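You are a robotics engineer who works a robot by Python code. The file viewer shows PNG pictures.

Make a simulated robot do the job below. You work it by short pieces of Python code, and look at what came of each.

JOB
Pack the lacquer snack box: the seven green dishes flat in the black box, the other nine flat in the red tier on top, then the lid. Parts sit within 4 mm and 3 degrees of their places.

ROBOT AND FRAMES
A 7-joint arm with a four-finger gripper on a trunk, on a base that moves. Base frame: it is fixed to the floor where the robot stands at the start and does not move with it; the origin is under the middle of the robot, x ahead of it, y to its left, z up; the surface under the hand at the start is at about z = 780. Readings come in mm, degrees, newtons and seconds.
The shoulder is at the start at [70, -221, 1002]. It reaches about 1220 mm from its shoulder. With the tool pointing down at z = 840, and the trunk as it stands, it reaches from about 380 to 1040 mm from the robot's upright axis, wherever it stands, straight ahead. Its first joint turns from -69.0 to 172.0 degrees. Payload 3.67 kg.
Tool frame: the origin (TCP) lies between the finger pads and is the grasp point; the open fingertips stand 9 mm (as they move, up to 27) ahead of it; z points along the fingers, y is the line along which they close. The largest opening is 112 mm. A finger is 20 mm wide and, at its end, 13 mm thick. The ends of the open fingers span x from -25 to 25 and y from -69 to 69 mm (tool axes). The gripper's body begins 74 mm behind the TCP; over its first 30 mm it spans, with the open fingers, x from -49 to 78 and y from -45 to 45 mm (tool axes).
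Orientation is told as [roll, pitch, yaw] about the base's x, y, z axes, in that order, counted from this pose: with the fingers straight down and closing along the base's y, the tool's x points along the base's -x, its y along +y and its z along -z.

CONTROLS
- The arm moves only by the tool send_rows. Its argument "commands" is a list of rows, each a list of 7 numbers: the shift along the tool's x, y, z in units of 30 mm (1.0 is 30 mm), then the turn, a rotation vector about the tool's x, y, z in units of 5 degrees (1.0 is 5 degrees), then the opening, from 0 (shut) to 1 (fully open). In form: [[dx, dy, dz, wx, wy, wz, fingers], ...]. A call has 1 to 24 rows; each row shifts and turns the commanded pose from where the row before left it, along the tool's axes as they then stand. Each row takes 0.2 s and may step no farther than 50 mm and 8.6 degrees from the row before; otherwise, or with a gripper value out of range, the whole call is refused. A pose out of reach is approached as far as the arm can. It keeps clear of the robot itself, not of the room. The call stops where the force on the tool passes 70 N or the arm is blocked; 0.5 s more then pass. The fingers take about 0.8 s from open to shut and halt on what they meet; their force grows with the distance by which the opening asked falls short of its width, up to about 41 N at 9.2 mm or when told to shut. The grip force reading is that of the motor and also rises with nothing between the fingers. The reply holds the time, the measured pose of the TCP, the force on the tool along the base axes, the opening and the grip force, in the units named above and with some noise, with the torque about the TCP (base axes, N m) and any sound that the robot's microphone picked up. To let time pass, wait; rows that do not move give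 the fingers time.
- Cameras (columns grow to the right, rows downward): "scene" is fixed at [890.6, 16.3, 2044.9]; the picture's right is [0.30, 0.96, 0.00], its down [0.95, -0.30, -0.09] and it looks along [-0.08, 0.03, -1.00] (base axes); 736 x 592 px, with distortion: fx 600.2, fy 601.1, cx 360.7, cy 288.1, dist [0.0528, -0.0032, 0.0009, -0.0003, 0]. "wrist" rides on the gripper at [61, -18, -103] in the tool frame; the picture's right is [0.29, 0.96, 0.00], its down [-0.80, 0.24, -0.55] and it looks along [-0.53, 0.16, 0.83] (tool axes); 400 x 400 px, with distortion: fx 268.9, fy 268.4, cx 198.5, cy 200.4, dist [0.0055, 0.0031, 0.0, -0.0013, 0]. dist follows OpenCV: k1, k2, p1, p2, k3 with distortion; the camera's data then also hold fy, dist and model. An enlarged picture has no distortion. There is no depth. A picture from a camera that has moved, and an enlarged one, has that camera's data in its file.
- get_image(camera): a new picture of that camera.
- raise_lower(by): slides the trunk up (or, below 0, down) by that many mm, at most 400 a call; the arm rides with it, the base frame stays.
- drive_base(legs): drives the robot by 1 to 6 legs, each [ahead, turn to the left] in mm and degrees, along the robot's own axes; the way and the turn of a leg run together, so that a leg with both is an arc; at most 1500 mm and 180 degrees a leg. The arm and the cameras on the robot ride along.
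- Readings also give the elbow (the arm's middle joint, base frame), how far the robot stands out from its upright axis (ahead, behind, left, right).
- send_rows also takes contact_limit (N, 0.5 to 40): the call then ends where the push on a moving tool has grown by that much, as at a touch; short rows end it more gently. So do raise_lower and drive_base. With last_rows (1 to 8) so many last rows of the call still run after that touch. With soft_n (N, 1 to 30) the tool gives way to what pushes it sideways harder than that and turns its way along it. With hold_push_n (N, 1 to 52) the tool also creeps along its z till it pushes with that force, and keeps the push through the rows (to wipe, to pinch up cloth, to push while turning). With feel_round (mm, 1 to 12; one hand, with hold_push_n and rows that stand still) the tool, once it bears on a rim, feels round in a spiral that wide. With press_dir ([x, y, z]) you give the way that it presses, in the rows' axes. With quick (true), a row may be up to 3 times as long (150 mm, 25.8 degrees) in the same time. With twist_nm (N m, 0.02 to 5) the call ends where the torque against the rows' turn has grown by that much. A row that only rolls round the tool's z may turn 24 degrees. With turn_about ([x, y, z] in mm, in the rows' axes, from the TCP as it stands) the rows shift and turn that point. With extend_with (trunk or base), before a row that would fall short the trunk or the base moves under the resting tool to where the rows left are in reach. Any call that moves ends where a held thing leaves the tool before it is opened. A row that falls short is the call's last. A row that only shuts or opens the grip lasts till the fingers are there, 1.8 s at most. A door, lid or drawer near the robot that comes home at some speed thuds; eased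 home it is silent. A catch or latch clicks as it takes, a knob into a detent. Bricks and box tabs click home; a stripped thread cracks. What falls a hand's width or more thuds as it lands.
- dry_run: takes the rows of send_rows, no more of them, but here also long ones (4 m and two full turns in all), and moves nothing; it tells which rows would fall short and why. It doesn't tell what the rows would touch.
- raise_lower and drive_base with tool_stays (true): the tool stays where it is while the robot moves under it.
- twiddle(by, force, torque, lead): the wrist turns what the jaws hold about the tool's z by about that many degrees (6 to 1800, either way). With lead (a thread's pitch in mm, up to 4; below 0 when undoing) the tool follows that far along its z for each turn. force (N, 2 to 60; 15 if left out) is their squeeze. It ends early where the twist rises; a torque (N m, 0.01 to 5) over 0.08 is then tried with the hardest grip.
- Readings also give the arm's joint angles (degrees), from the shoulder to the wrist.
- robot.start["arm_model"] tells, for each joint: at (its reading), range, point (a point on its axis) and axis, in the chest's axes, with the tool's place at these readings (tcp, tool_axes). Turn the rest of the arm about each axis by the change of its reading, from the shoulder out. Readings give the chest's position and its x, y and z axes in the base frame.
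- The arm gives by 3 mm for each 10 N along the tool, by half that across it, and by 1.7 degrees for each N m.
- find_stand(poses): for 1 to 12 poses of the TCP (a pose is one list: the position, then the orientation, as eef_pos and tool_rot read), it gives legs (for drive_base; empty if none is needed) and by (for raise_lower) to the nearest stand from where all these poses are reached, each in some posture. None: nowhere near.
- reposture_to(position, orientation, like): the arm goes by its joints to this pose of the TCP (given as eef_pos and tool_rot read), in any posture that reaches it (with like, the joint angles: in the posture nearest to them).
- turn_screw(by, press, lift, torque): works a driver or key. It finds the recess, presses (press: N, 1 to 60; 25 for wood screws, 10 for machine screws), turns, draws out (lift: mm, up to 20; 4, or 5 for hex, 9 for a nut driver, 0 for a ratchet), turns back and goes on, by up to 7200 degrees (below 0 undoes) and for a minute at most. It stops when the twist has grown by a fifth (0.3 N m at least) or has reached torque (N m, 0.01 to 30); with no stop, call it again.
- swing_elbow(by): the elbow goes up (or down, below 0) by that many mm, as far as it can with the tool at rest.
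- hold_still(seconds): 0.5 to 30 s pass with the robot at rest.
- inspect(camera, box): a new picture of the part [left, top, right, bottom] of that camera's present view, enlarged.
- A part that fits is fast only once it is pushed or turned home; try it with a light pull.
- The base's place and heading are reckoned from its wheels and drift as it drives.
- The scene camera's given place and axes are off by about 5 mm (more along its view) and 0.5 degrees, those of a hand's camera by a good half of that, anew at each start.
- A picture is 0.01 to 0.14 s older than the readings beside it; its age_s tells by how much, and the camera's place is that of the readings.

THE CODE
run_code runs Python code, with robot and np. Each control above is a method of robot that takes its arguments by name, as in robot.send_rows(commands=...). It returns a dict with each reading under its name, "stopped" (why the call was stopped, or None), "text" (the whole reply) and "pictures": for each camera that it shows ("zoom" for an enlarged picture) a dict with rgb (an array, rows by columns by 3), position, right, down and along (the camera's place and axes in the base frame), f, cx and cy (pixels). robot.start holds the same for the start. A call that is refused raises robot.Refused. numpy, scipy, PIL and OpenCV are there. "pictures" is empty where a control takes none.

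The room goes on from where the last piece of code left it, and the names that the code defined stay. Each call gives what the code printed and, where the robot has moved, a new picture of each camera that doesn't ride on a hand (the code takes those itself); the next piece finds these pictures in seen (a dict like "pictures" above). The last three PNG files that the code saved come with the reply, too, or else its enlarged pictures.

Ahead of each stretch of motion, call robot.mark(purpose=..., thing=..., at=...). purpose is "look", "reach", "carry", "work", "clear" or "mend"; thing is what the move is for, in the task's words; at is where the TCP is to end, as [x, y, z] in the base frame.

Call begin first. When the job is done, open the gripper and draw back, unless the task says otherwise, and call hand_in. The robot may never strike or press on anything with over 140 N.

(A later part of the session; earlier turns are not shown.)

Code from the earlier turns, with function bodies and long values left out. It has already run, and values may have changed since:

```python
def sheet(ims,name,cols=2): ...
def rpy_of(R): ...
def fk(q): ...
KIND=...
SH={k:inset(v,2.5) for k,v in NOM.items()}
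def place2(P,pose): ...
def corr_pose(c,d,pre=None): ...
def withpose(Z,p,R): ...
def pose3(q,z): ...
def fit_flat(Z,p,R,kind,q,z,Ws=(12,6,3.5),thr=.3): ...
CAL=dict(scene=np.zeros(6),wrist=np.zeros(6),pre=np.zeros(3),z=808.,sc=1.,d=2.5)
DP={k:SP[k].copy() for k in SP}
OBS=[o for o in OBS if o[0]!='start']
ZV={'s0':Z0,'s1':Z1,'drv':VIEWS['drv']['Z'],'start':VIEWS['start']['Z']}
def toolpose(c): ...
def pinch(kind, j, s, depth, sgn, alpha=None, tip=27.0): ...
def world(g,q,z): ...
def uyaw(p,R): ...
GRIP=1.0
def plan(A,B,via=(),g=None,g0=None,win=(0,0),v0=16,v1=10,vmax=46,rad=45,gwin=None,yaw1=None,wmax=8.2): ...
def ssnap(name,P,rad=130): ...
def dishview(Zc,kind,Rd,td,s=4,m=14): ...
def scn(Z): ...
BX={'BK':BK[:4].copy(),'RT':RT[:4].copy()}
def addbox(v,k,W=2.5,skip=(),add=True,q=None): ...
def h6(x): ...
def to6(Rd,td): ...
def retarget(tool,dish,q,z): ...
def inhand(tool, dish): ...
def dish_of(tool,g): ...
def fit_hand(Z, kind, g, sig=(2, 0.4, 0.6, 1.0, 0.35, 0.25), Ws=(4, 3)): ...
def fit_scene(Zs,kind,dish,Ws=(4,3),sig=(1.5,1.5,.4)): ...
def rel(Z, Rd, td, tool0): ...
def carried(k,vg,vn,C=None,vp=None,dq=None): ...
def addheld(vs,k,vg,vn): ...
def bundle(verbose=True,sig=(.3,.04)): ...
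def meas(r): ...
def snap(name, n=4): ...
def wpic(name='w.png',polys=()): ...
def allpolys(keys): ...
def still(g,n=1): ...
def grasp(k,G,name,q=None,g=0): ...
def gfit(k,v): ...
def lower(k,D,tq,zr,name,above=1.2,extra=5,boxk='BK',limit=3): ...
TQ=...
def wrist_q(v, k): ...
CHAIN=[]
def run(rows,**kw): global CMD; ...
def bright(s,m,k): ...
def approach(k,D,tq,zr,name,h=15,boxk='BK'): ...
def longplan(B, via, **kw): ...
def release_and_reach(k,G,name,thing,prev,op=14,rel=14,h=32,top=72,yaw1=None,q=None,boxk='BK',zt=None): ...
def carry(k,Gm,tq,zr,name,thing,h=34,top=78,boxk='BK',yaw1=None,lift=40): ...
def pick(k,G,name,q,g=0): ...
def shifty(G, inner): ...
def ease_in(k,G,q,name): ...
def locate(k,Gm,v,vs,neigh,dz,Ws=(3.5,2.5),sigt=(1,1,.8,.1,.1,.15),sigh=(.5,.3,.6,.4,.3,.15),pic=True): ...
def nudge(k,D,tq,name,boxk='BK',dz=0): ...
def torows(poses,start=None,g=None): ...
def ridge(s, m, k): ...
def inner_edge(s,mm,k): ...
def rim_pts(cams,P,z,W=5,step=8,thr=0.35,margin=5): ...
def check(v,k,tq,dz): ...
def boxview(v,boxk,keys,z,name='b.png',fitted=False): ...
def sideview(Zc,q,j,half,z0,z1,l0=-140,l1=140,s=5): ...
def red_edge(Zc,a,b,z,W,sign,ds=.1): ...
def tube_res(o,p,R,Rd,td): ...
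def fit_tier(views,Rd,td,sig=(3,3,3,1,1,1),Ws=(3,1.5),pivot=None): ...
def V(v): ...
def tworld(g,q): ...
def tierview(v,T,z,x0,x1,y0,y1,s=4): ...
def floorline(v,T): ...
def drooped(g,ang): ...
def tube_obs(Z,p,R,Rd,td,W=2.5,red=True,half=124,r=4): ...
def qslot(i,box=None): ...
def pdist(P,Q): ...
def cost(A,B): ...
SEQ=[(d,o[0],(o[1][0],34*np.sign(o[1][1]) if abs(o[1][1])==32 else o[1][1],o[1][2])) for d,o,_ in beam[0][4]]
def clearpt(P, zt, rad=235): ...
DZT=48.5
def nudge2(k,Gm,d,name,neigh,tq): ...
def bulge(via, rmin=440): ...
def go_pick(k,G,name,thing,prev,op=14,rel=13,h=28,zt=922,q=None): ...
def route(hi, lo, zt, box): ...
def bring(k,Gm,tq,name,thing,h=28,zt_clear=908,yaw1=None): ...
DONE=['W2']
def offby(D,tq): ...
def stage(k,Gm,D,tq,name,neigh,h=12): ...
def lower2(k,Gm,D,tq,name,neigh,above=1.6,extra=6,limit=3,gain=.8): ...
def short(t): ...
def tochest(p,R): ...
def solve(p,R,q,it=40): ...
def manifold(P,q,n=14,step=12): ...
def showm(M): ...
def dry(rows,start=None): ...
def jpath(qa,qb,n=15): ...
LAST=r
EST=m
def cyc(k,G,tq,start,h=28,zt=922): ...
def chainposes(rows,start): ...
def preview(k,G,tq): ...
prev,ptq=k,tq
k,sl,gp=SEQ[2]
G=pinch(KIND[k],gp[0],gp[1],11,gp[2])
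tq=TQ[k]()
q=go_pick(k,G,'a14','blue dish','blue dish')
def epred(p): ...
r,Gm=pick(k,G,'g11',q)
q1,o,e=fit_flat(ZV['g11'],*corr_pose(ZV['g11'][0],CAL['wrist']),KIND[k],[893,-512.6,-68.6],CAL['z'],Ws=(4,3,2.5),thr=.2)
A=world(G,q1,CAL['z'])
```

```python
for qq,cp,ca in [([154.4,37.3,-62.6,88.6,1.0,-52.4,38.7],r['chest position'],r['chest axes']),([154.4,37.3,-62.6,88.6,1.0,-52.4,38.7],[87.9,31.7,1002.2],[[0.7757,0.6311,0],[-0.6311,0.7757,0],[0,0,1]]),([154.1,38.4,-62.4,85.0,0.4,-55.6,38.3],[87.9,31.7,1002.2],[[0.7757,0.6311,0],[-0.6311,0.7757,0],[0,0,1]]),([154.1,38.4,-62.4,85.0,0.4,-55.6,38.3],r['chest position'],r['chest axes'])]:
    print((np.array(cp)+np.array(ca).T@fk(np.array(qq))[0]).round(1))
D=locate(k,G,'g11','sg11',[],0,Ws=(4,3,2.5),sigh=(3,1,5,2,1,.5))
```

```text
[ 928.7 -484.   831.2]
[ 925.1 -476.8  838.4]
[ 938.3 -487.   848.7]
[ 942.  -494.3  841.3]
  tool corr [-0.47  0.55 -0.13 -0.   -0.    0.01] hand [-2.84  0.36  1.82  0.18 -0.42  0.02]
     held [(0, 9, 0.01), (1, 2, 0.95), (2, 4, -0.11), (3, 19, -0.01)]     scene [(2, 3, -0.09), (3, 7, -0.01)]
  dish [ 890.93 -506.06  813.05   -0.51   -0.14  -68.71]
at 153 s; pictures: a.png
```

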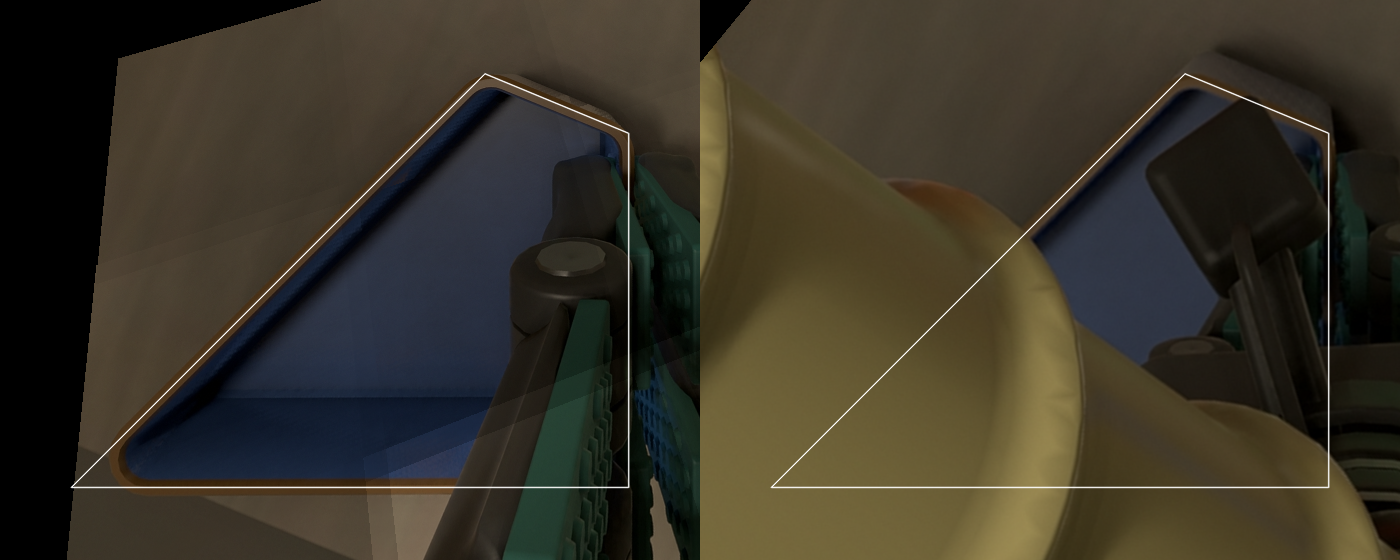

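```python
Gm=inhand((EST[0]+[-.47,.55,-.13],EST[1]),D)
print((G[1].T@(Gm[0]-G[0])).round(2))
def chest(r): print('  chest',r['chest position'],r['chest axes'][2])
def bring(k,Gm,tq,name,thing,h=28,zt_clear=908,yaw1=None):
    zr=CAL['z']+DZT;B=world(Gm,tq,zr);pre=(B[0]+[0,0,h],B[1]);zt=B[0][2]+max(zt_clear-zr,h+24)
    robot.mark(purpose='carry',thing=thing,at=B[0].round().tolist())
    via=route(B[0],EST[0]+[0,0,72],zt,275)[::-1]
    r=run(longplan(pre,via,win=(42,35),v0=12,v1=6,rad=45,yaw1=yaw1)+still(GRIP,2));chest(r)
    snap(name);ssnap('s'+name,BX['TT'],185)
    return r
CHAIN[:]=[c for c in CHAIN if np.linalg.norm(c[1][0]-c[0][0])<5]
r=bring(k,Gm,tq,'q7','blue dish',h=30,zt_clear=912)
D=locate(k,Gm,'q7','sq7',['W2','B1'],DZT,sigh=(1,.3,1,.6,.4,.2));print(offby(D,tq).round(2))
```

```text
[ 2.69 -0.42 -1.83]
{'stopped': None, 'time': 157.8, 'eef_pos': [702.0, 63.2, 902.2], 'tool_rot': [-8.9, 0.4, -91.4], 'force': [-0.6, -0.9, -0.5], 'torque': [0.04, -0.06, -0.02], 'width': 3.2, 'grip_force': 37.7, 'joint angles': [157.7, -11.1, -30.1, 129.3, 30.4, -49.2, 80.9]}
  tool [701.27  63.35 903.04] [ -8.89   0.44 -91.32]
  innov [-0.1   0.94 -2.73] [0.09 0.23 0.26] EST [701.64  63.18 902.88] [ -8.86   0.41 -91.4 ] []
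  meas-chain [0.99 1.71 0.97 0.12 0.33 0.19]
  chest [87.8, 30.1, 1002.0] [0.0003, -0.0003, 1.0]
  tool corr [ 1.39  0.16  0.08 -0.01 -0.01 -0.  ] hand [-0.27 -0.04  0.32 -0.11  0.14  0.04]
     held [(0, 14, 0.02), (1, 2, 1.61), (2, 4, 0.15), (3, 19, 0.02)]     scene [(0, 13, 0.02), (3, 1, -0.04)]     W2 [(0, 8, 0.13), (3, 8, 0.03)]
  dish [659.62  56.11 885.12   0.12   0.22 -91.41]
[ 1.23  0.46 31.35  0.17]
at 158 s; pictures: scene, a.png
```

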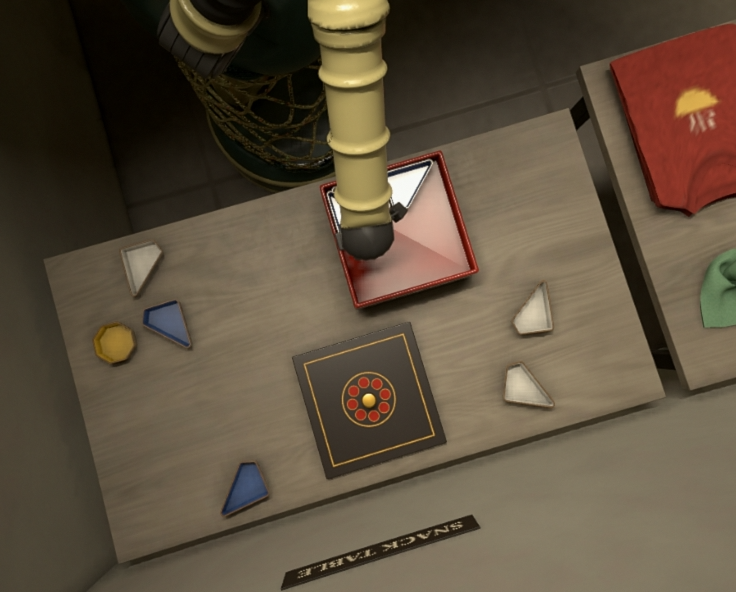

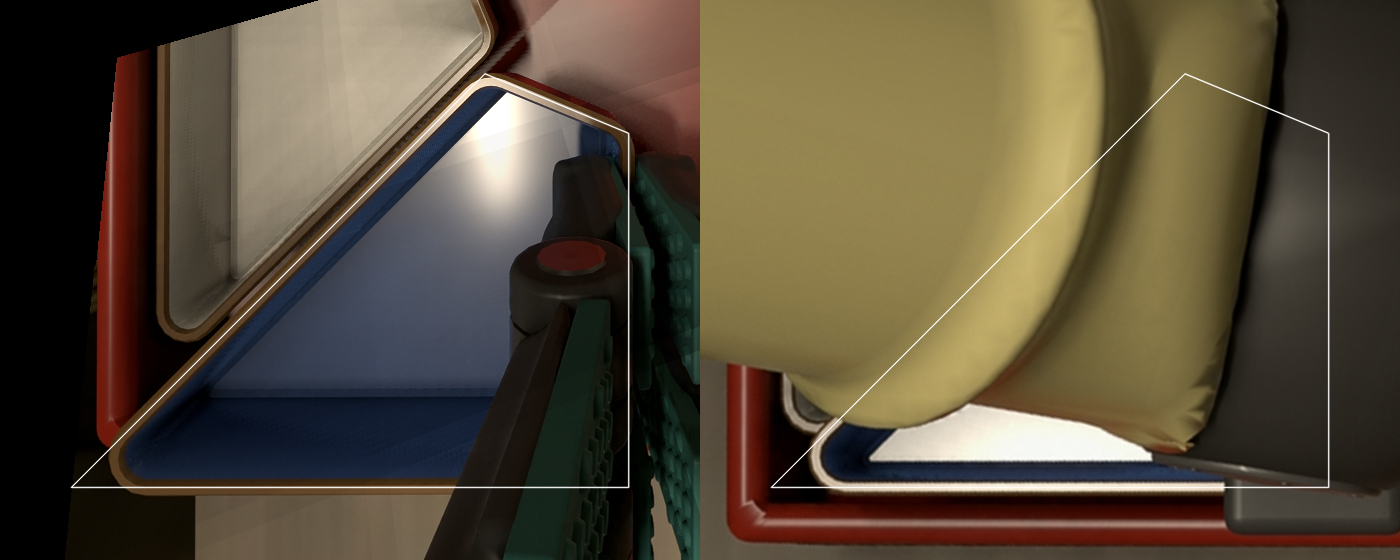

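```python
Gm=inhand((EST[0]+[1.39,.16,.08],EST[1]),D)
D=stage(k,Gm,D,tq,'q8',['W2','B1'])
```

```text
{'stopped': None, 'time': 158.8, 'eef_pos': [698.9, 61.3, 882.3], 'tool_rot': [-8.2, 0.2, -91.9], 'force': [0.0, 0.6, -1.5], 'torque': [0.01, -0.04, -0.02], 'width': 3.2, 'grip_force': 37.9, 'joint angles': [156.4, -10.4, -29.4, 130.5, 31.7, -46.0, 80.4]}
  tool [699.63  62.38 882.92] [ -8.18   0.21 -91.92]
  innov [-1.1  -0.79 -1.08] [-0.1  -0.44 -0.34] EST [699.76  62.19 883.09] [ -8.4    0.25 -91.76] []
  meas-chain [-0.2   0.86  0.16  0.   -0.14 -0.19]
  tool corr [ 1.04  0.15  0.02 -0.01 -0.   -0.03] hand [-0.19 -0.1   0.35  0.01  0.12  0.02]
     held [(0, 13, 0.03), (1, 4, 1.48), (2, 4, 0.17), (3, 19, 0.04)]     scene [(0, 13, -0.01), (3, 1, -0.14)]     W2 [(0, 8, 0.1)]
  dish [657.32  55.19 864.6    0.06  -0.23 -91.84]
  off by [-1.07 -0.46 10.82 -0.26]
at 159 s; pictures: scene, a.png
```

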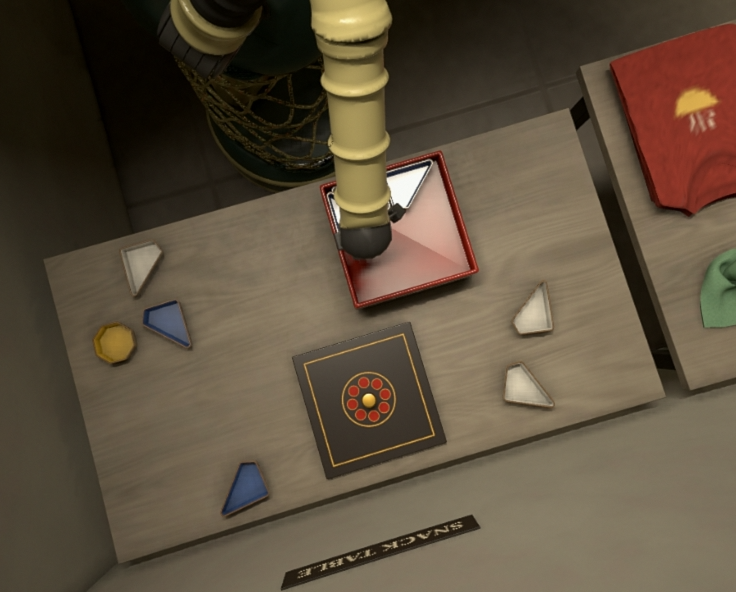

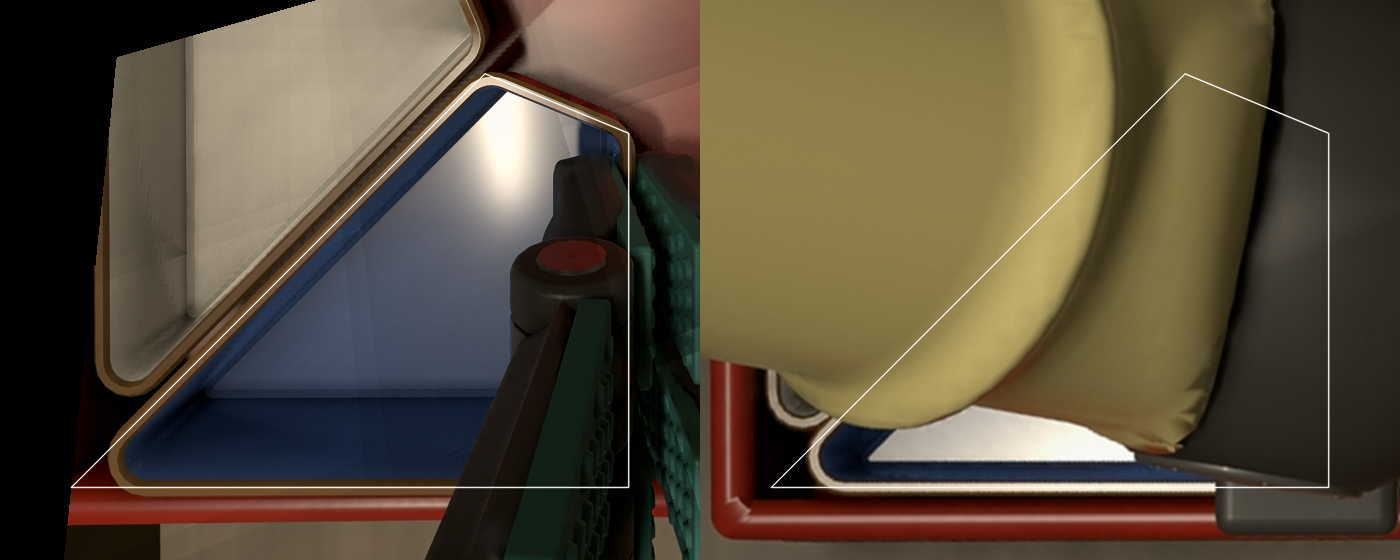

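```python
D=lower2(k,Gm,D,tq,'q9',['W2','B1'],gain=.55)
```

```text
{'stopped': "stopped in row 6: the force on the tool changed by as much as was asked; the commanded pose now lies on the row's line, as far along as the tool got", 'time': 160.4, 'eef_pos': [700.4, 60.9, 871.0], 'tool_rot': [-8.7, 0.3, -91.9], 'force': [-0.7, -0.1, 0.5], 'torque': [0.01, -0.01, -0.04], 'width': 3.2, 'grip_force': 37.4, 'joint angles': [155.4, -9.5, -29.1, 130.4, 32.0, -45.3, 80.1]}
  tool [701.99  62.32 871.83] [ -8.68   0.27 -91.77]
  innov [ 0.79 -0.95  2.53] [ 0.1   0.06 -0.22] EST [700.77  62.12 871.41] [ -8.66   0.23 -91.72] []
  meas-chain [ 1.07  0.27  0.    0.15  0.12 -0.25]
  rows 8 of them slow 6
  tool corr [ 0.7   0.55  0.04 -0.    0.   -0.06] hand [-0.38 -0.19  0.34 -0.02  0.13  0.08]
     held [(0, 13, 0.01), (1, 5, 1.22), (2, 4, 0.07), (3, 19, 0.04)]     scene [(0, 13, 0.01), (3, 1, -0.19)]     W2 [(0, 11, 0.03)]
  dish [657.8   55.36 853.14   0.05  -0.   -91.88]
  off by [-0.59 -0.28 -0.63 -0.3 ]
at 160 s; pictures: scene, a.png
```

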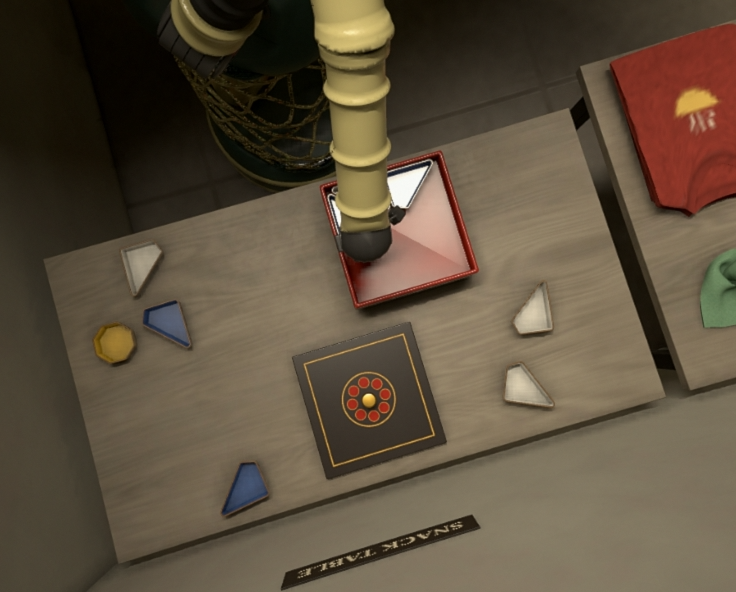

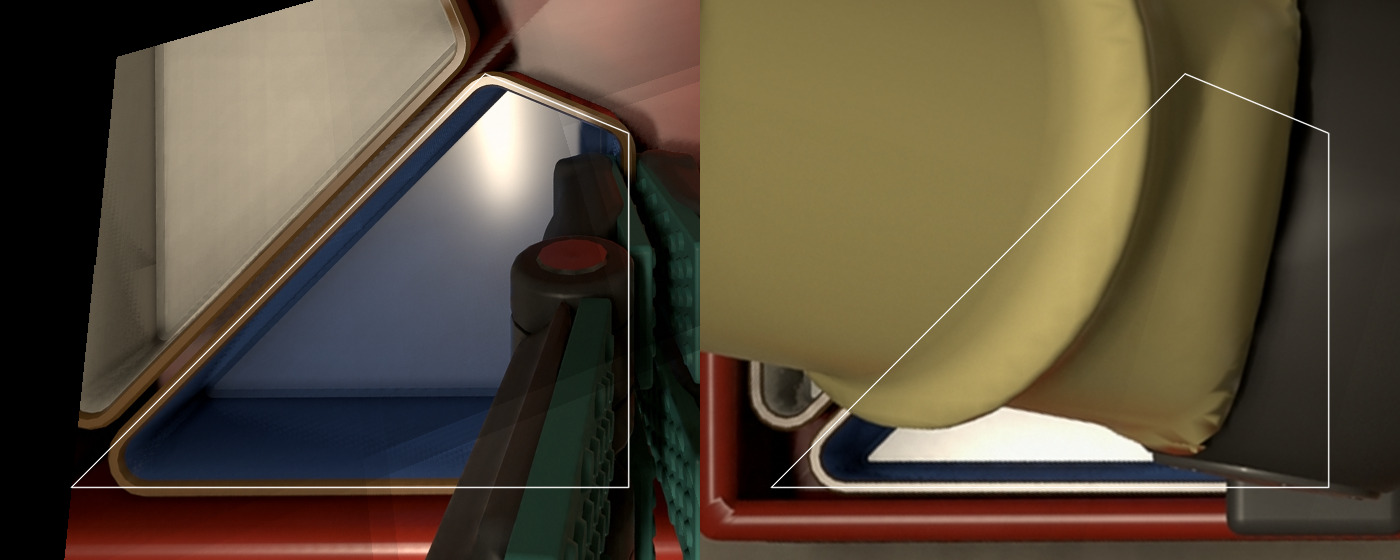

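```python
kk,sl,gp=SEQ[3];preview(kk,pinch(KIND[kk],gp[0],gp[1],11,gp[2]),TQ[kk]())
kk,sl,gp=SEQ[4];preview(kk,pinch(KIND[kk],gp[0],gp[1],11,gp[2]),TQ[kk]())
```

```text
W1 pick [ 620. -363.  821.] -47 place [765.  76. 870.] -47 16 16 every row is in reach
B4 pick [1090. -269.  821.] 6 place [785. 138. 870.] -2 19 17 every row is in reach
at 160 s; pictures: scene
```

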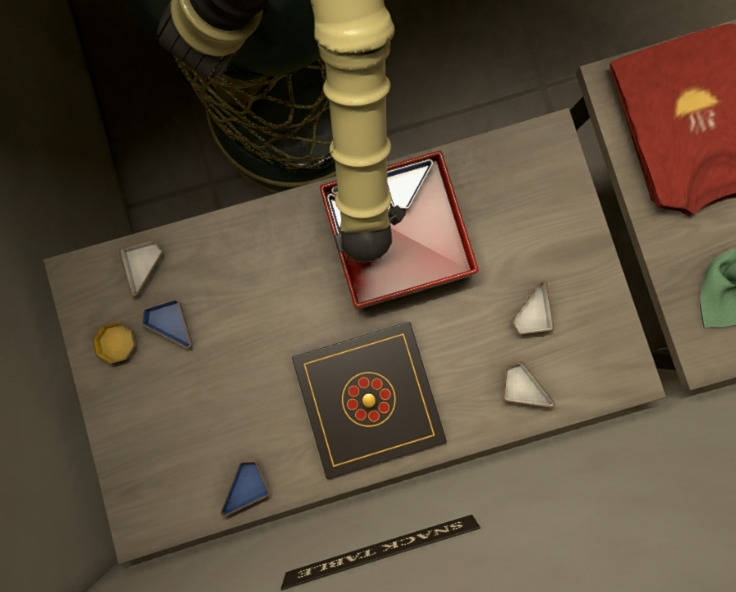

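```python
def nextq(i,name,thing,pthing,depth=11):
    global prev,ptq,k,sl,gp,G,tq,q
    prev,ptq=k,tq
    k,sl,gp=SEQ[i];G=pinch(KIND[k],gp[0],gp[1],depth,gp[2]);tq=TQ[k]()
    q=go_pick(k,G,name,thing,pthing);chest(LAST);DONE.append(prev)
    for n in DONE: check('s'+name,n,TQ[n](),DZT)
nextq(3,'a15','white dish','blue dish')
```

```text
{'stopped': None, 'time': 161.2, 'eef_pos': [700.5, 62.2, 870.7], 'tool_rot': [-8.8, 0.3, -91.8], 'force': [0.7, -0.4, -0.7], 'torque': [-0.02, 0.01, 0.0], 'width': 12.9, 'grip_force': 0.0, 'joint angles': [155.3, -9.6, -29.0, 130.4, 32.1, -45.3, 80.2]}
  tool [700.54  62.96 871.76] [ -8.76   0.24 -91.85]
  innov [-0.25  0.46 -0.18] [ 0.04  0.13 -0.11] EST [700.67  62.31 871.34] [ -8.71   0.25 -91.76] []
  meas-chain [ 0.4   1.24 -0.18  0.14  0.21 -0.24]
{'stopped': None, 'time': 164.8, 'eef_pos': [622.9, -361.2, 849.1], 'tool_rot': [-8.8, 0.2, -46.7], 'force': [-0.9, 0.2, 0.5], 'torque': [-0.02, -0.03, 0.0], 'width': 14.1, 'grip_force': 0.0, 'joint angles': [159.8, 13.1, -75.2, 136.1, 16.0, -28.7, -3.6]}
  tool [ 622.19 -360.46  849.46] [ -8.73  -0.04 -46.76]
  innov [ 0.65 -1.53  2.17] [-0.03  0.04  0.18] EST [ 622.47 -360.64  849.01] [ -8.76   0.08 -46.76] []
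  meas-chain [-0.18 -0.26  1.43  0.09  0.17  0.  ]
  short of aim [-0.8 -0.9  0.2]
  wrist sees W1 [ 0.34 -0.21 -0.4 ] [7 2 7 4] 0.13
  chest [87.8, 30.2, 1001.7] [0.0003, -0.0002, 1.0]
    W2 off its place by [-0.16 -0.39 -0.01] [12  2  7 11] 0.07
    B1 off its place by [-0.05 -0.23 -0.11] [11  7  2 12] 0.08
    B3 off its place by [-0.86  0.09 -0.31] [11  7  2 12] 0.1
at 165 s; pictures: scene, w.png
```

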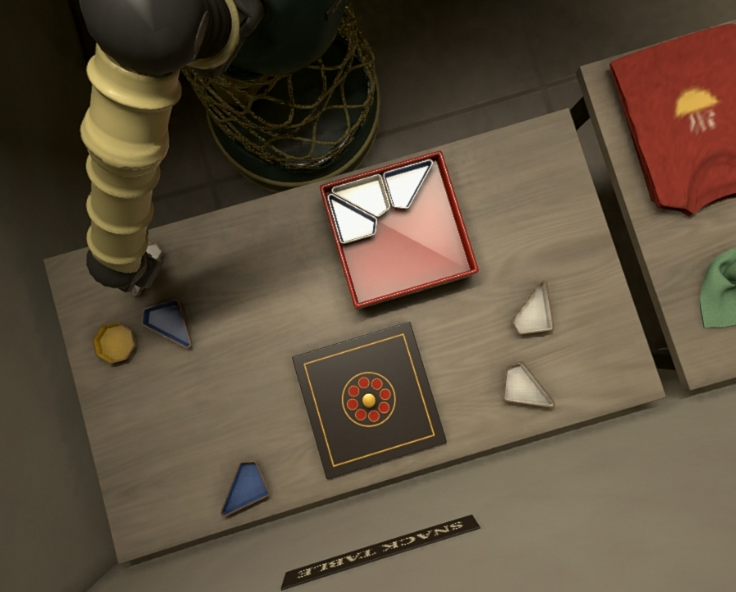

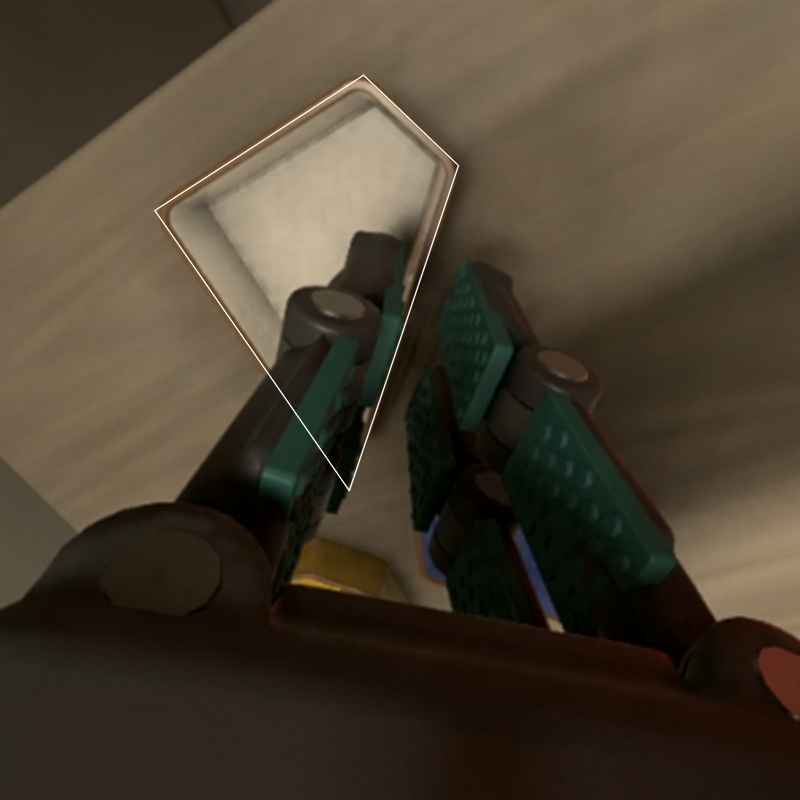

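```python
def clearance(k,G,q,others):
    A=world(G,q,CAL['z']);c=A[0]+A[1][:,2]*18
    for n in others:
        P=np.array(place2(SH[KIND[n]],DP[n]))[:,:2];S=np.concatenate([a+(b-a)*np.linspace(0,1,40)[:,None] for a,b in zip(P,np.roll(P,-1,0))])
        L=(np.c_[S,np.full(len(S),c[2])]-c)@A[1];d=np.hypot(np.maximum(np.abs(L[:,0])-25,0),np.maximum(np.abs(L[:,1])-22,0)).min()
        print('  clear of',n,round(d))
    return
clearance(k,G,q,['B2','OC'])
r,Gm=pick(k,G,'g12',q)
r=bring(k,Gm,tq,'q10','white dish')
D=locate(k,Gm,'q10','sq10',DONE,DZT);print(offby(D,tq).round(2))
```

```text
clear of B2 41
  clear of OC 102
{'stopped': None, 'time': 166.4, 'eef_pos': [620.5, -364.3, 820.7], 'tool_rot': [-8.7, -0.2, -47.3], 'force': [-0.6, -0.1, 0.2], 'torque': [0.0, -0.04, 0.03], 'width': 3.1, 'grip_force': 37.3, 'joint angles': [159.5, 16.6, -74.2, 136.6, 16.8, -24.4, -3.6]}
  tool [ 620.93 -362.86  821.29] [ -8.66  -0.17 -47.32]
  innov [ 0.08 -0.61 -0.09] [-0.12 -0.14 -0.02] EST [ 620.68 -363.31  821.04] [ -8.69  -0.1  -47.3 ] []
  meas-chain [-0.27 -0.64  1.07 -0.03  0.03 -0.05]
g12 W1g [ 600.29 -385.35  -92.49] d [0. 0. 0.] n [6 2 7 7] e 0.11
   moved by [ 0.3  -0.13 -0.61]
   grip vs plan [-0.25 -0.23  0.09] [-0.01 -0.13 -0.18]
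sg12 W1g [ 600.45 -384.42  -92.42] d [0.16 0.93 0.07] n [3 1 1 1] e 0.17
{'stopped': None, 'time': 170.1, 'eef_pos': [763.4, 74.7, 898.3], 'tool_rot': [-8.6, -0.3, -46.2], 'force': [-0.1, 0.4, -1.2], 'torque': [-0.01, 0.0, 0.02], 'width': 3.1, 'grip_force': 37.7, 'joint angles': [151.8, -12.3, -30.8, 121.5, 25.7, -49.6, 41.6]}
  tool [763.28  74.02 898.28] [ -8.58  -0.24 -46.16]
  innov [-1.11  0.25 -0.14] [ 0.03 -0.16  0.11] EST [763.5   74.32 898.31] [ -8.62  -0.25 -46.2 ] []
  meas-chain [-0.98 -0.25  0.94  0.05 -0.06  0.07]
  chest [87.8, 30.4, 1002.1] [0.0003, 0.0, 1.0]
  tool corr [ 0.34  0.66 -0.14  0.01 -0.03 -0.  ] hand [-0.11 -0.12  0.03  0.08  0.12 -0.08]
     held [(0, 9, 1.3), (1, 3, 0.27), (2, 11, 0.04), (3, 11, 0.04)]     scene [(0, 4, -0.12), (2, 9, -0.1), (3, 15, -0.05)]     B3 [(0, 5, -0.03), (1, 7, 0.48)]
  dish [743.93  52.35 882.38  -0.01  -0.03 -91.34]
[-0.92 -0.9  28.61  0.25]
at 170 s; pictures: scene, a.png
```

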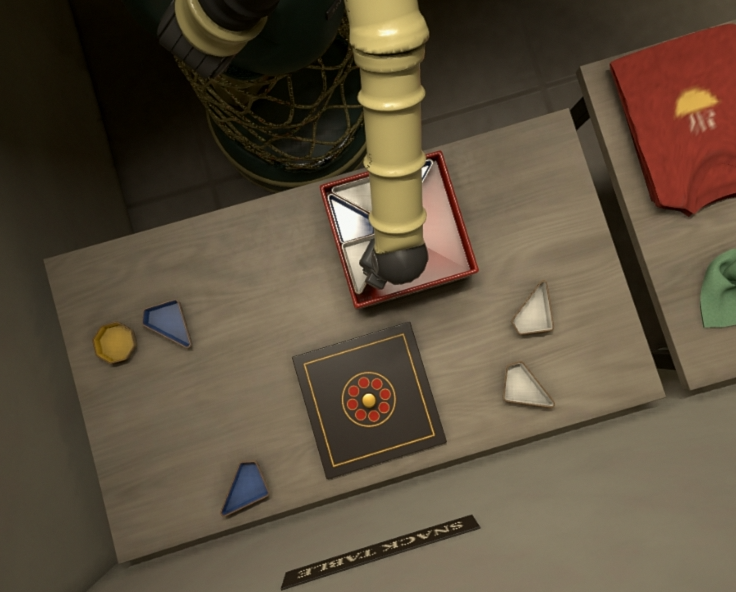

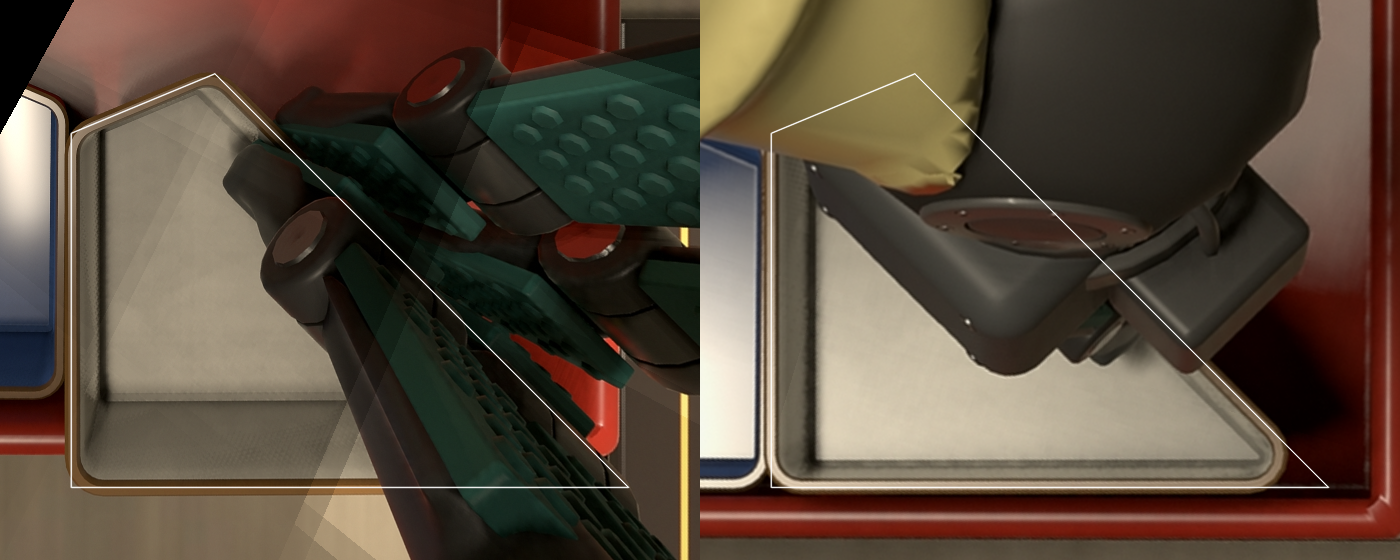

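```python
def stage(k,Gm,D,tq,name,neigh,h=12,gain=.65):
    cur=EST;o=offby(D,tq);aim=tq+(1-gain)*np.array([o[0],o[1],o[3]]);B=retarget(cur,D,aim,CAL['z']+DZT+h);hh=cur[0][2]-B[0][2]
    r=run(plan(cur,B,via=[B[0]+[0,0,hh*.5]],win=(0,hh*.4),v0=7,v1=4,vmax=9,rad=5))
    snap(name);ssnap('s'+name,BX['TT'],185)
    D=locate(k,Gm,name,'s'+name,neigh,DZT,Ws=(3,2.3));print('  off by',offby(D,tq).round(2));return D
D=stage(k,Gm,D,tq,'q11',DONE)
if np.abs(offby(D,tq)[:2]).max()<1.2: D=lower2(k,Gm,D,tq,'q12',DONE,gain=.6)
```

```text
{'stopped': None, 'time': 171.0, 'eef_pos': [764.4, 75.2, 880.7], 'tool_rot': [-8.7, -0.3, -46.2], 'force': [-0.1, -0.3, -1.3], 'torque': [0.03, -0.01, 0.04], 'width': 3.1, 'grip_force': 38.0, 'joint angles': [150.4, -11.6, -30.2, 121.7, 26.4, -47.8, 41.5]}
  tool [763.83  76.19 880.66] [ -8.75  -0.24 -46.18]
  innov [-0.05  0.85 -1.01] [-0.09  0.03  0.17] EST [764.14  75.31 881.14] [ -8.68  -0.25 -46.27] []
  meas-chain [-0.87  0.58 -0.05 -0.05  0.    0.22]
  tool corr [ 1.11  0.55 -0.37  0.01 -0.02  0.05] hand [-0.04 -0.1   0.01  0.08  0.12 -0.14]
     held [(0, 8, 1.29), (1, 3, 0.26), (2, 11, 0.07), (3, 11, 0.04)]     scene [(0, 4, -0.18), (2, 9, -0.07), (3, 15, -0.03)]     B3 [(0, 3, -0.07), (1, 7, 0.13)]
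  dish [745.3   53.28 865.04  -0.05   0.04 -91.3 ]
  off by [ 0.45  0.03 11.27  0.29]
{'stopped': "stopped in row 7: the force on the tool changed by as much as was asked; the commanded pose now lies on the row's line, as far along as the tool got", 'time': 172.8, 'eef_pos': [764.9, 74.7, 868.5], 'tool_rot': [-8.5, -0.2, -46.7], 'force': [0.1, 0.3, 0.3], 'torque': [0.06, 0.03, 0.0], 'width': 3.1, 'grip_force': 37.7, 'joint angles': [149.5, -11.1, -29.9, 121.9, 26.9, -46.5, 41.6]}
  tool [765.98  75.33 870.  ] [ -8.64  -0.27 -46.65]
  innov [ 1.52 -0.2   2.54] [ 0.04 -0.04 -0.23] EST [764.62  75.13 869.25] [ -8.6   -0.24 -46.55] []
  meas-chain [ 0.68 -0.02  0.    0.04 -0.05 -0.09]
  rows 8 of them slow 6
  tool corr [ 0.75  0.55  0.04 -0.    0.   -0.01] hand [-0.05 -0.15 -0.01  0.12  0.16 -0.04]
     held [(0, 12, 1.28), (1, 3, 0.22), (2, 11, 0.1), (3, 12, 0.02)]     scene [(0, 4, -0.14), (2, 9, -0.09), (3, 15, -0.05)]     B3 [(0, 2, -0.0), (1, 7, 0.09)]
  dish [745.25  53.22 853.57  -0.     0.05 -91.74]
  off by [ 0.4  -0.03 -0.2  -0.16]
at 173 s; pictures: scene, a.png
```

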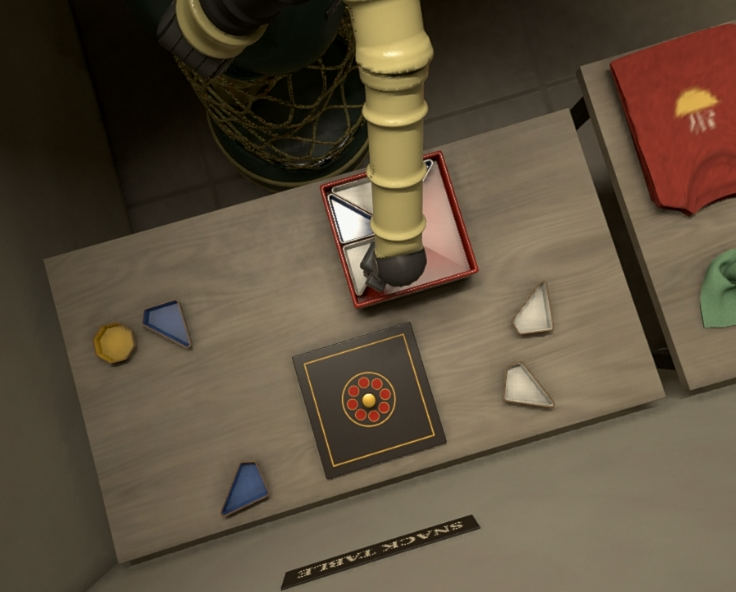

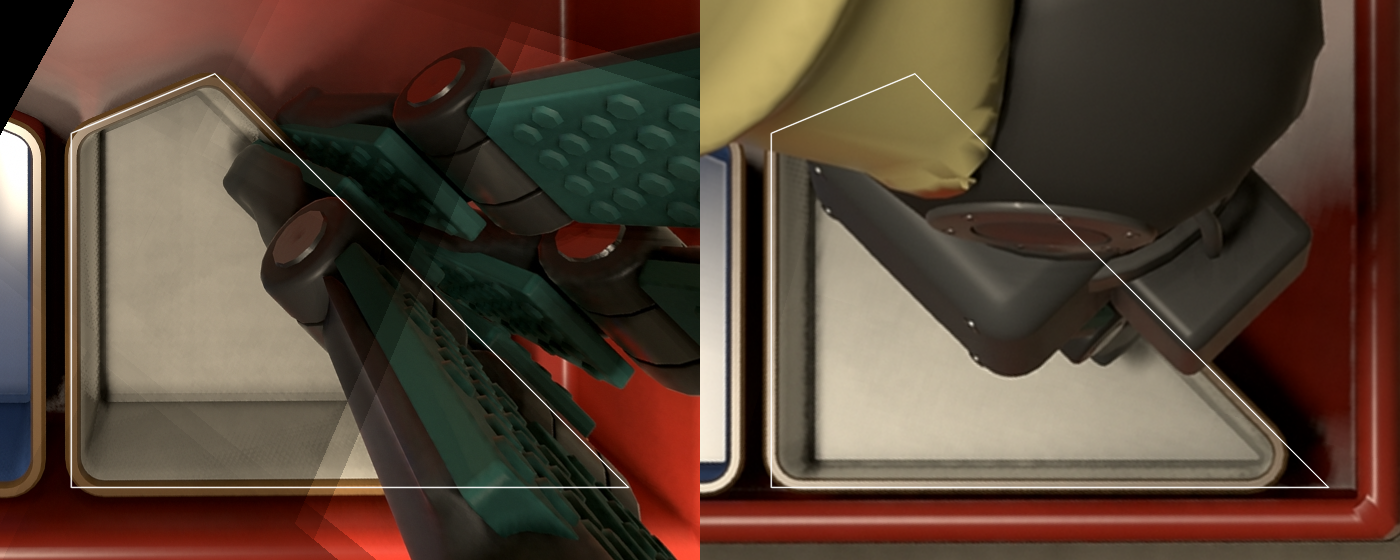

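```python
def preview(k,G,tq):
    r1,r2,A,B=cyc(k,G,tq,EST);P1=chainposes(r1,EST);P2=chainposes(r2,A)
    sel=lambda P,n:[P[i] for i in np.unique(np.linspace(1,len(P)-1,n).round().astype(int))]
    d=robot.dry_run(commands=torows(sel(P1,12)+sel(P2,12),start=EST))
    print(k,'pick',A[0].round(),round(uyaw(*A)),'place',B[0].round(),round(uyaw(*B)),len(r1),len(r2),d['text'][:300]);return 'every row' in d['text']
def okq(i):
    kk,sl,gp=SEQ[i];return preview(kk,pinch(KIND[kk],gp[0],gp[1],11,gp[2]),TQ[kk]())
if okq(4): nextq(4,'a16','blue dish','white dish')
```

```text
B4 pick [1090. -269.  821.] 6 place [785. 138. 870.] -2 16 17 every row is in reach
{'stopped': None, 'time': 173.4, 'eef_pos': [763.8, 75.1, 869.1], 'tool_rot': [-8.5, -0.2, -46.7], 'force': [-0.6, -0.3, -0.6], 'torque': [0.02, 0.02, 0.01], 'width': 12.6, 'grip_force': 0.1, 'joint angles': [149.6, -11.1, -29.8, 122.0, 27.0, -46.4, 41.6]}
  tool [765.19  75.91 870.43] [ -8.59  -0.21 -46.75]
  innov [-0.13  0.38  0.52] [ 0.06 -0.02 -0.18] EST [764.57  75.28 869.47] [ -8.58  -0.22 -46.62] []
  meas-chain [-0.27  0.47  0.52  0.08 -0.05 -0.14]
{'stopped': None, 'time': 178.0, 'eef_pos': [1089.4, -262.7, 846.6], 'tool_rot': [-8.4, 0.2, 6.3], 'force': [-0.3, 1.0, 0.0], 'torque': [0.02, 0.01, 0.01], 'width': 14.1, 'grip_force': 0.1, 'joint angles': [142.7, 32.3, -38.9, 79.1, -6.8, -51.2, -11.7]}
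  tool [1089.75 -263.71  848.45] [-8.51  0.07  6.16]
  innov [ 0.95  1.87 -0.23] [ 0.22  0.21 -0.21] EST [1089.47 -263.41  847.55] [-8.49  0.11  6.26] []
  meas-chain [ 0.54  1.92 -0.06  0.26  0.17 -0.24]
  short of aim [ 0.4  1.4 -1.2]
  wrist sees B4 [ 0.03 -0.02  0.08] [ 8  2  2 12] 0.11
  chest [88.2, 30.0, 1002.1] [0.0007, -0.0003, 1.0]
    W2 off its place by [-0.31 -0.35  0.1 ] [12  2  7 11] 0.11
    B1 off its place by [-0.05 -0.16 -0.11] [11  7  2 12] 0.07
    B3 off its place by [-0.89  0.08 -0.3 ] [11  7  2 12] 0.1
    W1 off its place by [ 0.07 -0.15 -0.24] [12  2  7 11] 0.1
at 178 s; pictures: scene, w.png
```

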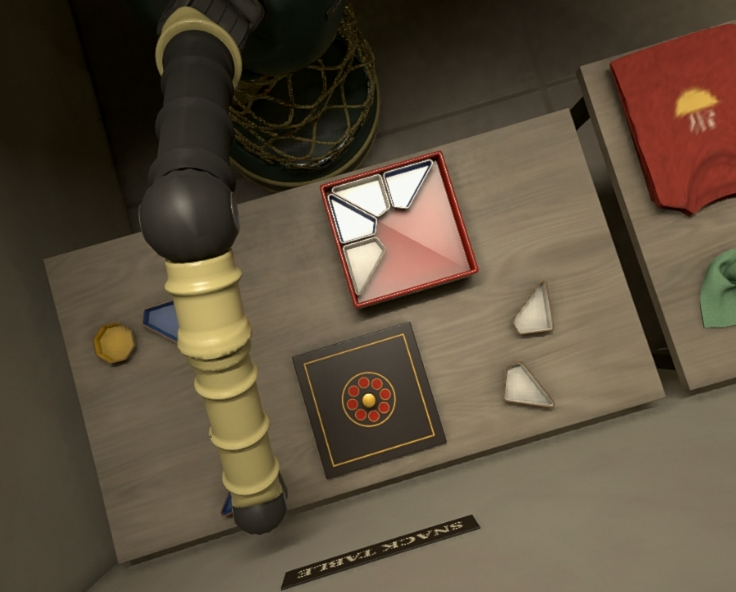

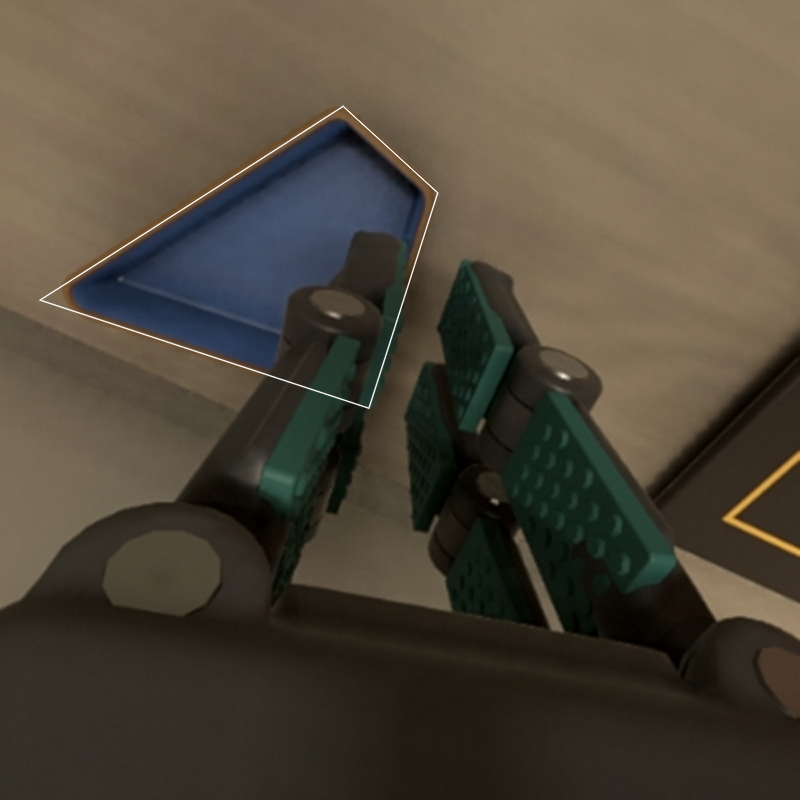

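```python
r,Gm=pick(k,G,'g13',q);chest(r)
```

```text
{'stopped': None, 'time': 179.5, 'eef_pos': [1088.1, -270.5, 820.9], 'tool_rot': [-8.9, 0.0, 6.8], 'force': [-0.1, 0.6, -0.1], 'torque': [0.05, 0.02, -0.01], 'width': 3.0, 'grip_force': 37.1, 'joint angles': [141.1, 33.3, -38.5, 79.5, -7.1, -48.8, -12.1]}
  tool [1089.25 -269.32  821.07] [-9.08  0.03  6.77]
  innov [-0.83 -0.88 -0.11] [-0.29 -0.02  0.3 ] EST [1089.04 -269.52  821.03] [-8.86  0.01  6.65] []
  meas-chain [-0.47  0.95 -0.16 -0.06  0.12  0.09]
g13 B4g [1100.8  -311.74    6.89] d [0. 0. 0.] n [ 8  1  2 12] e 0.09
   moved by [ 1.15 -0.43  0.49]
   grip vs plan [1.27 0.16 0.04] [0.16 0.04 0.24]
sg13 B4g [1100.33 -312.66    6.84] d [-0.47 -0.92 -0.05] n [3 0 0 6] e 0.02
  chest [88.3, 29.9, 1002.1] [0.0008, -0.0005, 1.0]
at 180 s; pictures: scene, 1910_zoom.png, 1911_zoom.png, 1912_zoom.png
```

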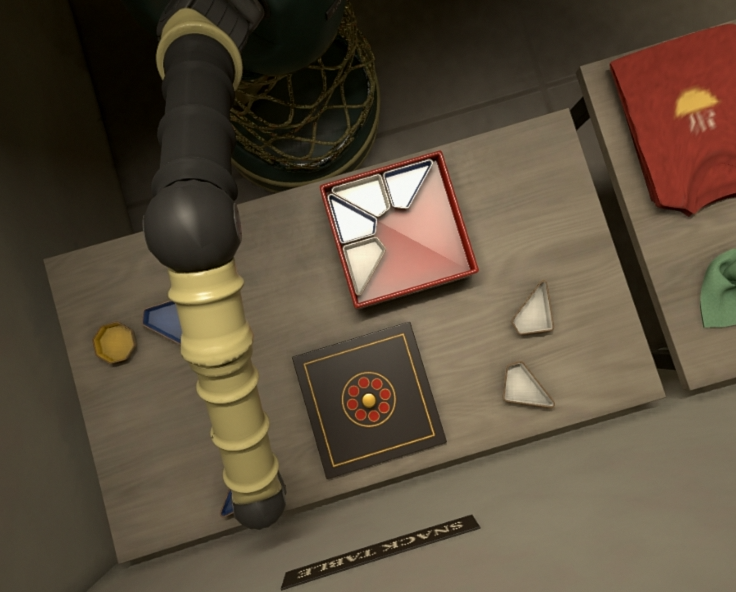

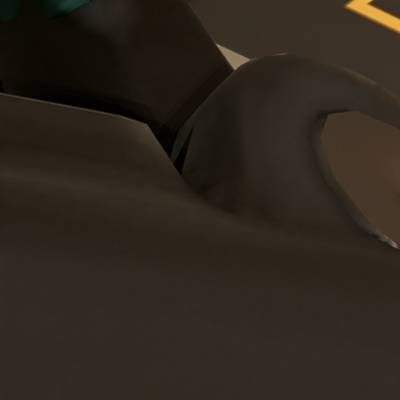

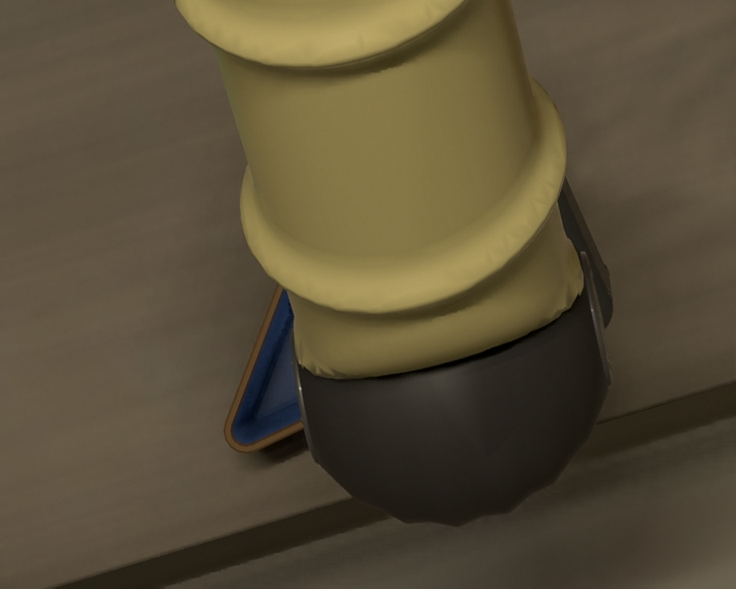

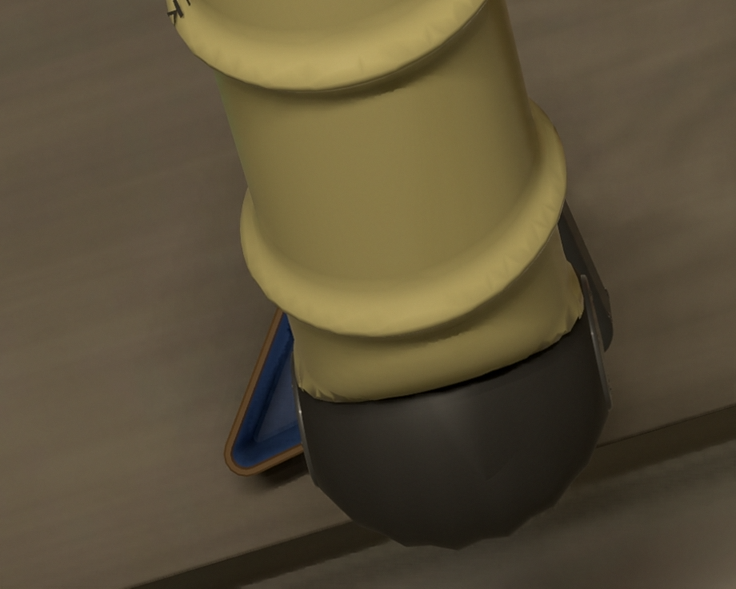

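```python
r=bring(k,Gm,tq,'q13','blue dish')
D=locate(k,Gm,'q13','sq13',DONE,DZT);o=offby(D,tq);print(o.round(2))
if np.abs(o[:2]).max()<3 and abs(o[3])<1: D=stage(k,Gm,D,tq,'q14',DONE)
```

```text
{'stopped': None, 'time': 183.8, 'eef_pos': [784.1, 139.2, 897.7], 'tool_rot': [-9.0, 0.1, -1.7], 'force': [-0.2, -0.4, -1.1], 'torque': [0.06, 0.01, -0.01], 'width': 3.0, 'grip_force': 38.0, 'joint angles': [153.7, -8.7, -19.5, 117.6, 11.5, -44.3, 17.5]}
  tool [783.14 138.55 897.79] [-8.9   0.02 -1.89]
  innov [-0.4  -0.62 -0.56] [-0.12 -0.1   0.08] EST [783.67 138.95 897.81] [-8.93  0.08 -1.81] []
  meas-chain [ 0.02  0.89  0.53 -0.05  0.03  0.03]
  chest [87.9, 30.2, 1002.1] [0.0004, -0.0002, 1.0]
  tool corr [-1.34  0.11  0.33 -0.01 -0.01 -0.08] hand [ 0.16  0.26 -0.04  0.35 -0.02  0.11]
     held [(0, 13, -0.03), (1, 1, 0.03), (2, 4, -0.04), (3, 19, 0.05)]     scene [(0, 15, 0.02), (2, 2, 0.51), (3, 16, 0.02)]     W1 [(0, 5, 0.66), (3, 7, 0.03)]
  dish [787.45  95.82 882.69  -0.43   0.04  -1.75]
[-1.33  1.01 28.91 -0.17]
{'stopped': None, 'time': 184.9, 'eef_pos': [783.6, 137.4, 881.2], 'tool_rot': [-8.4, 0.0, -1.8], 'force': [-0.2, -0.4, 0.4], 'torque': [0.05, 0.01, 0.02], 'width': 3.0, 'grip_force': 38.1, 'joint angles': [152.5, -7.9, -19.2, 118.1, 11.9, -42.0, 17.3]}
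  tool [783.66 137.4  881.41] [-8.29  0.03 -1.85]
  innov [-0.81 -0.77  0.08] [ 0.15 -0.04 -0.12] EST [784.   137.75 881.27] [-8.42  0.03 -1.77] []
  meas-chain [-0.76  0.18  0.68  0.12  0.01 -0.11]
  tool corr [-0.33  0.23  0.18 -0.02  0.01 -0.12] hand [0.12 0.28 0.06 0.25 0.04 0.15]
     held [(0, 13, -0.02), (1, 2, 0.64), (2, 4, -0.04), (3, 19, -0.02)]     scene [(0, 15, -0.0), (2, 2, 0.59), (3, 16, 0.05)]     W1 [(0, 12, -0.14), (1, 1, -0.04)]
  dish [788.81  94.88 865.44   0.18   0.05  -1.8 ]
  off by [ 0.03  0.06 11.66 -0.22]
at 185 s; pictures: scene, a.png
```

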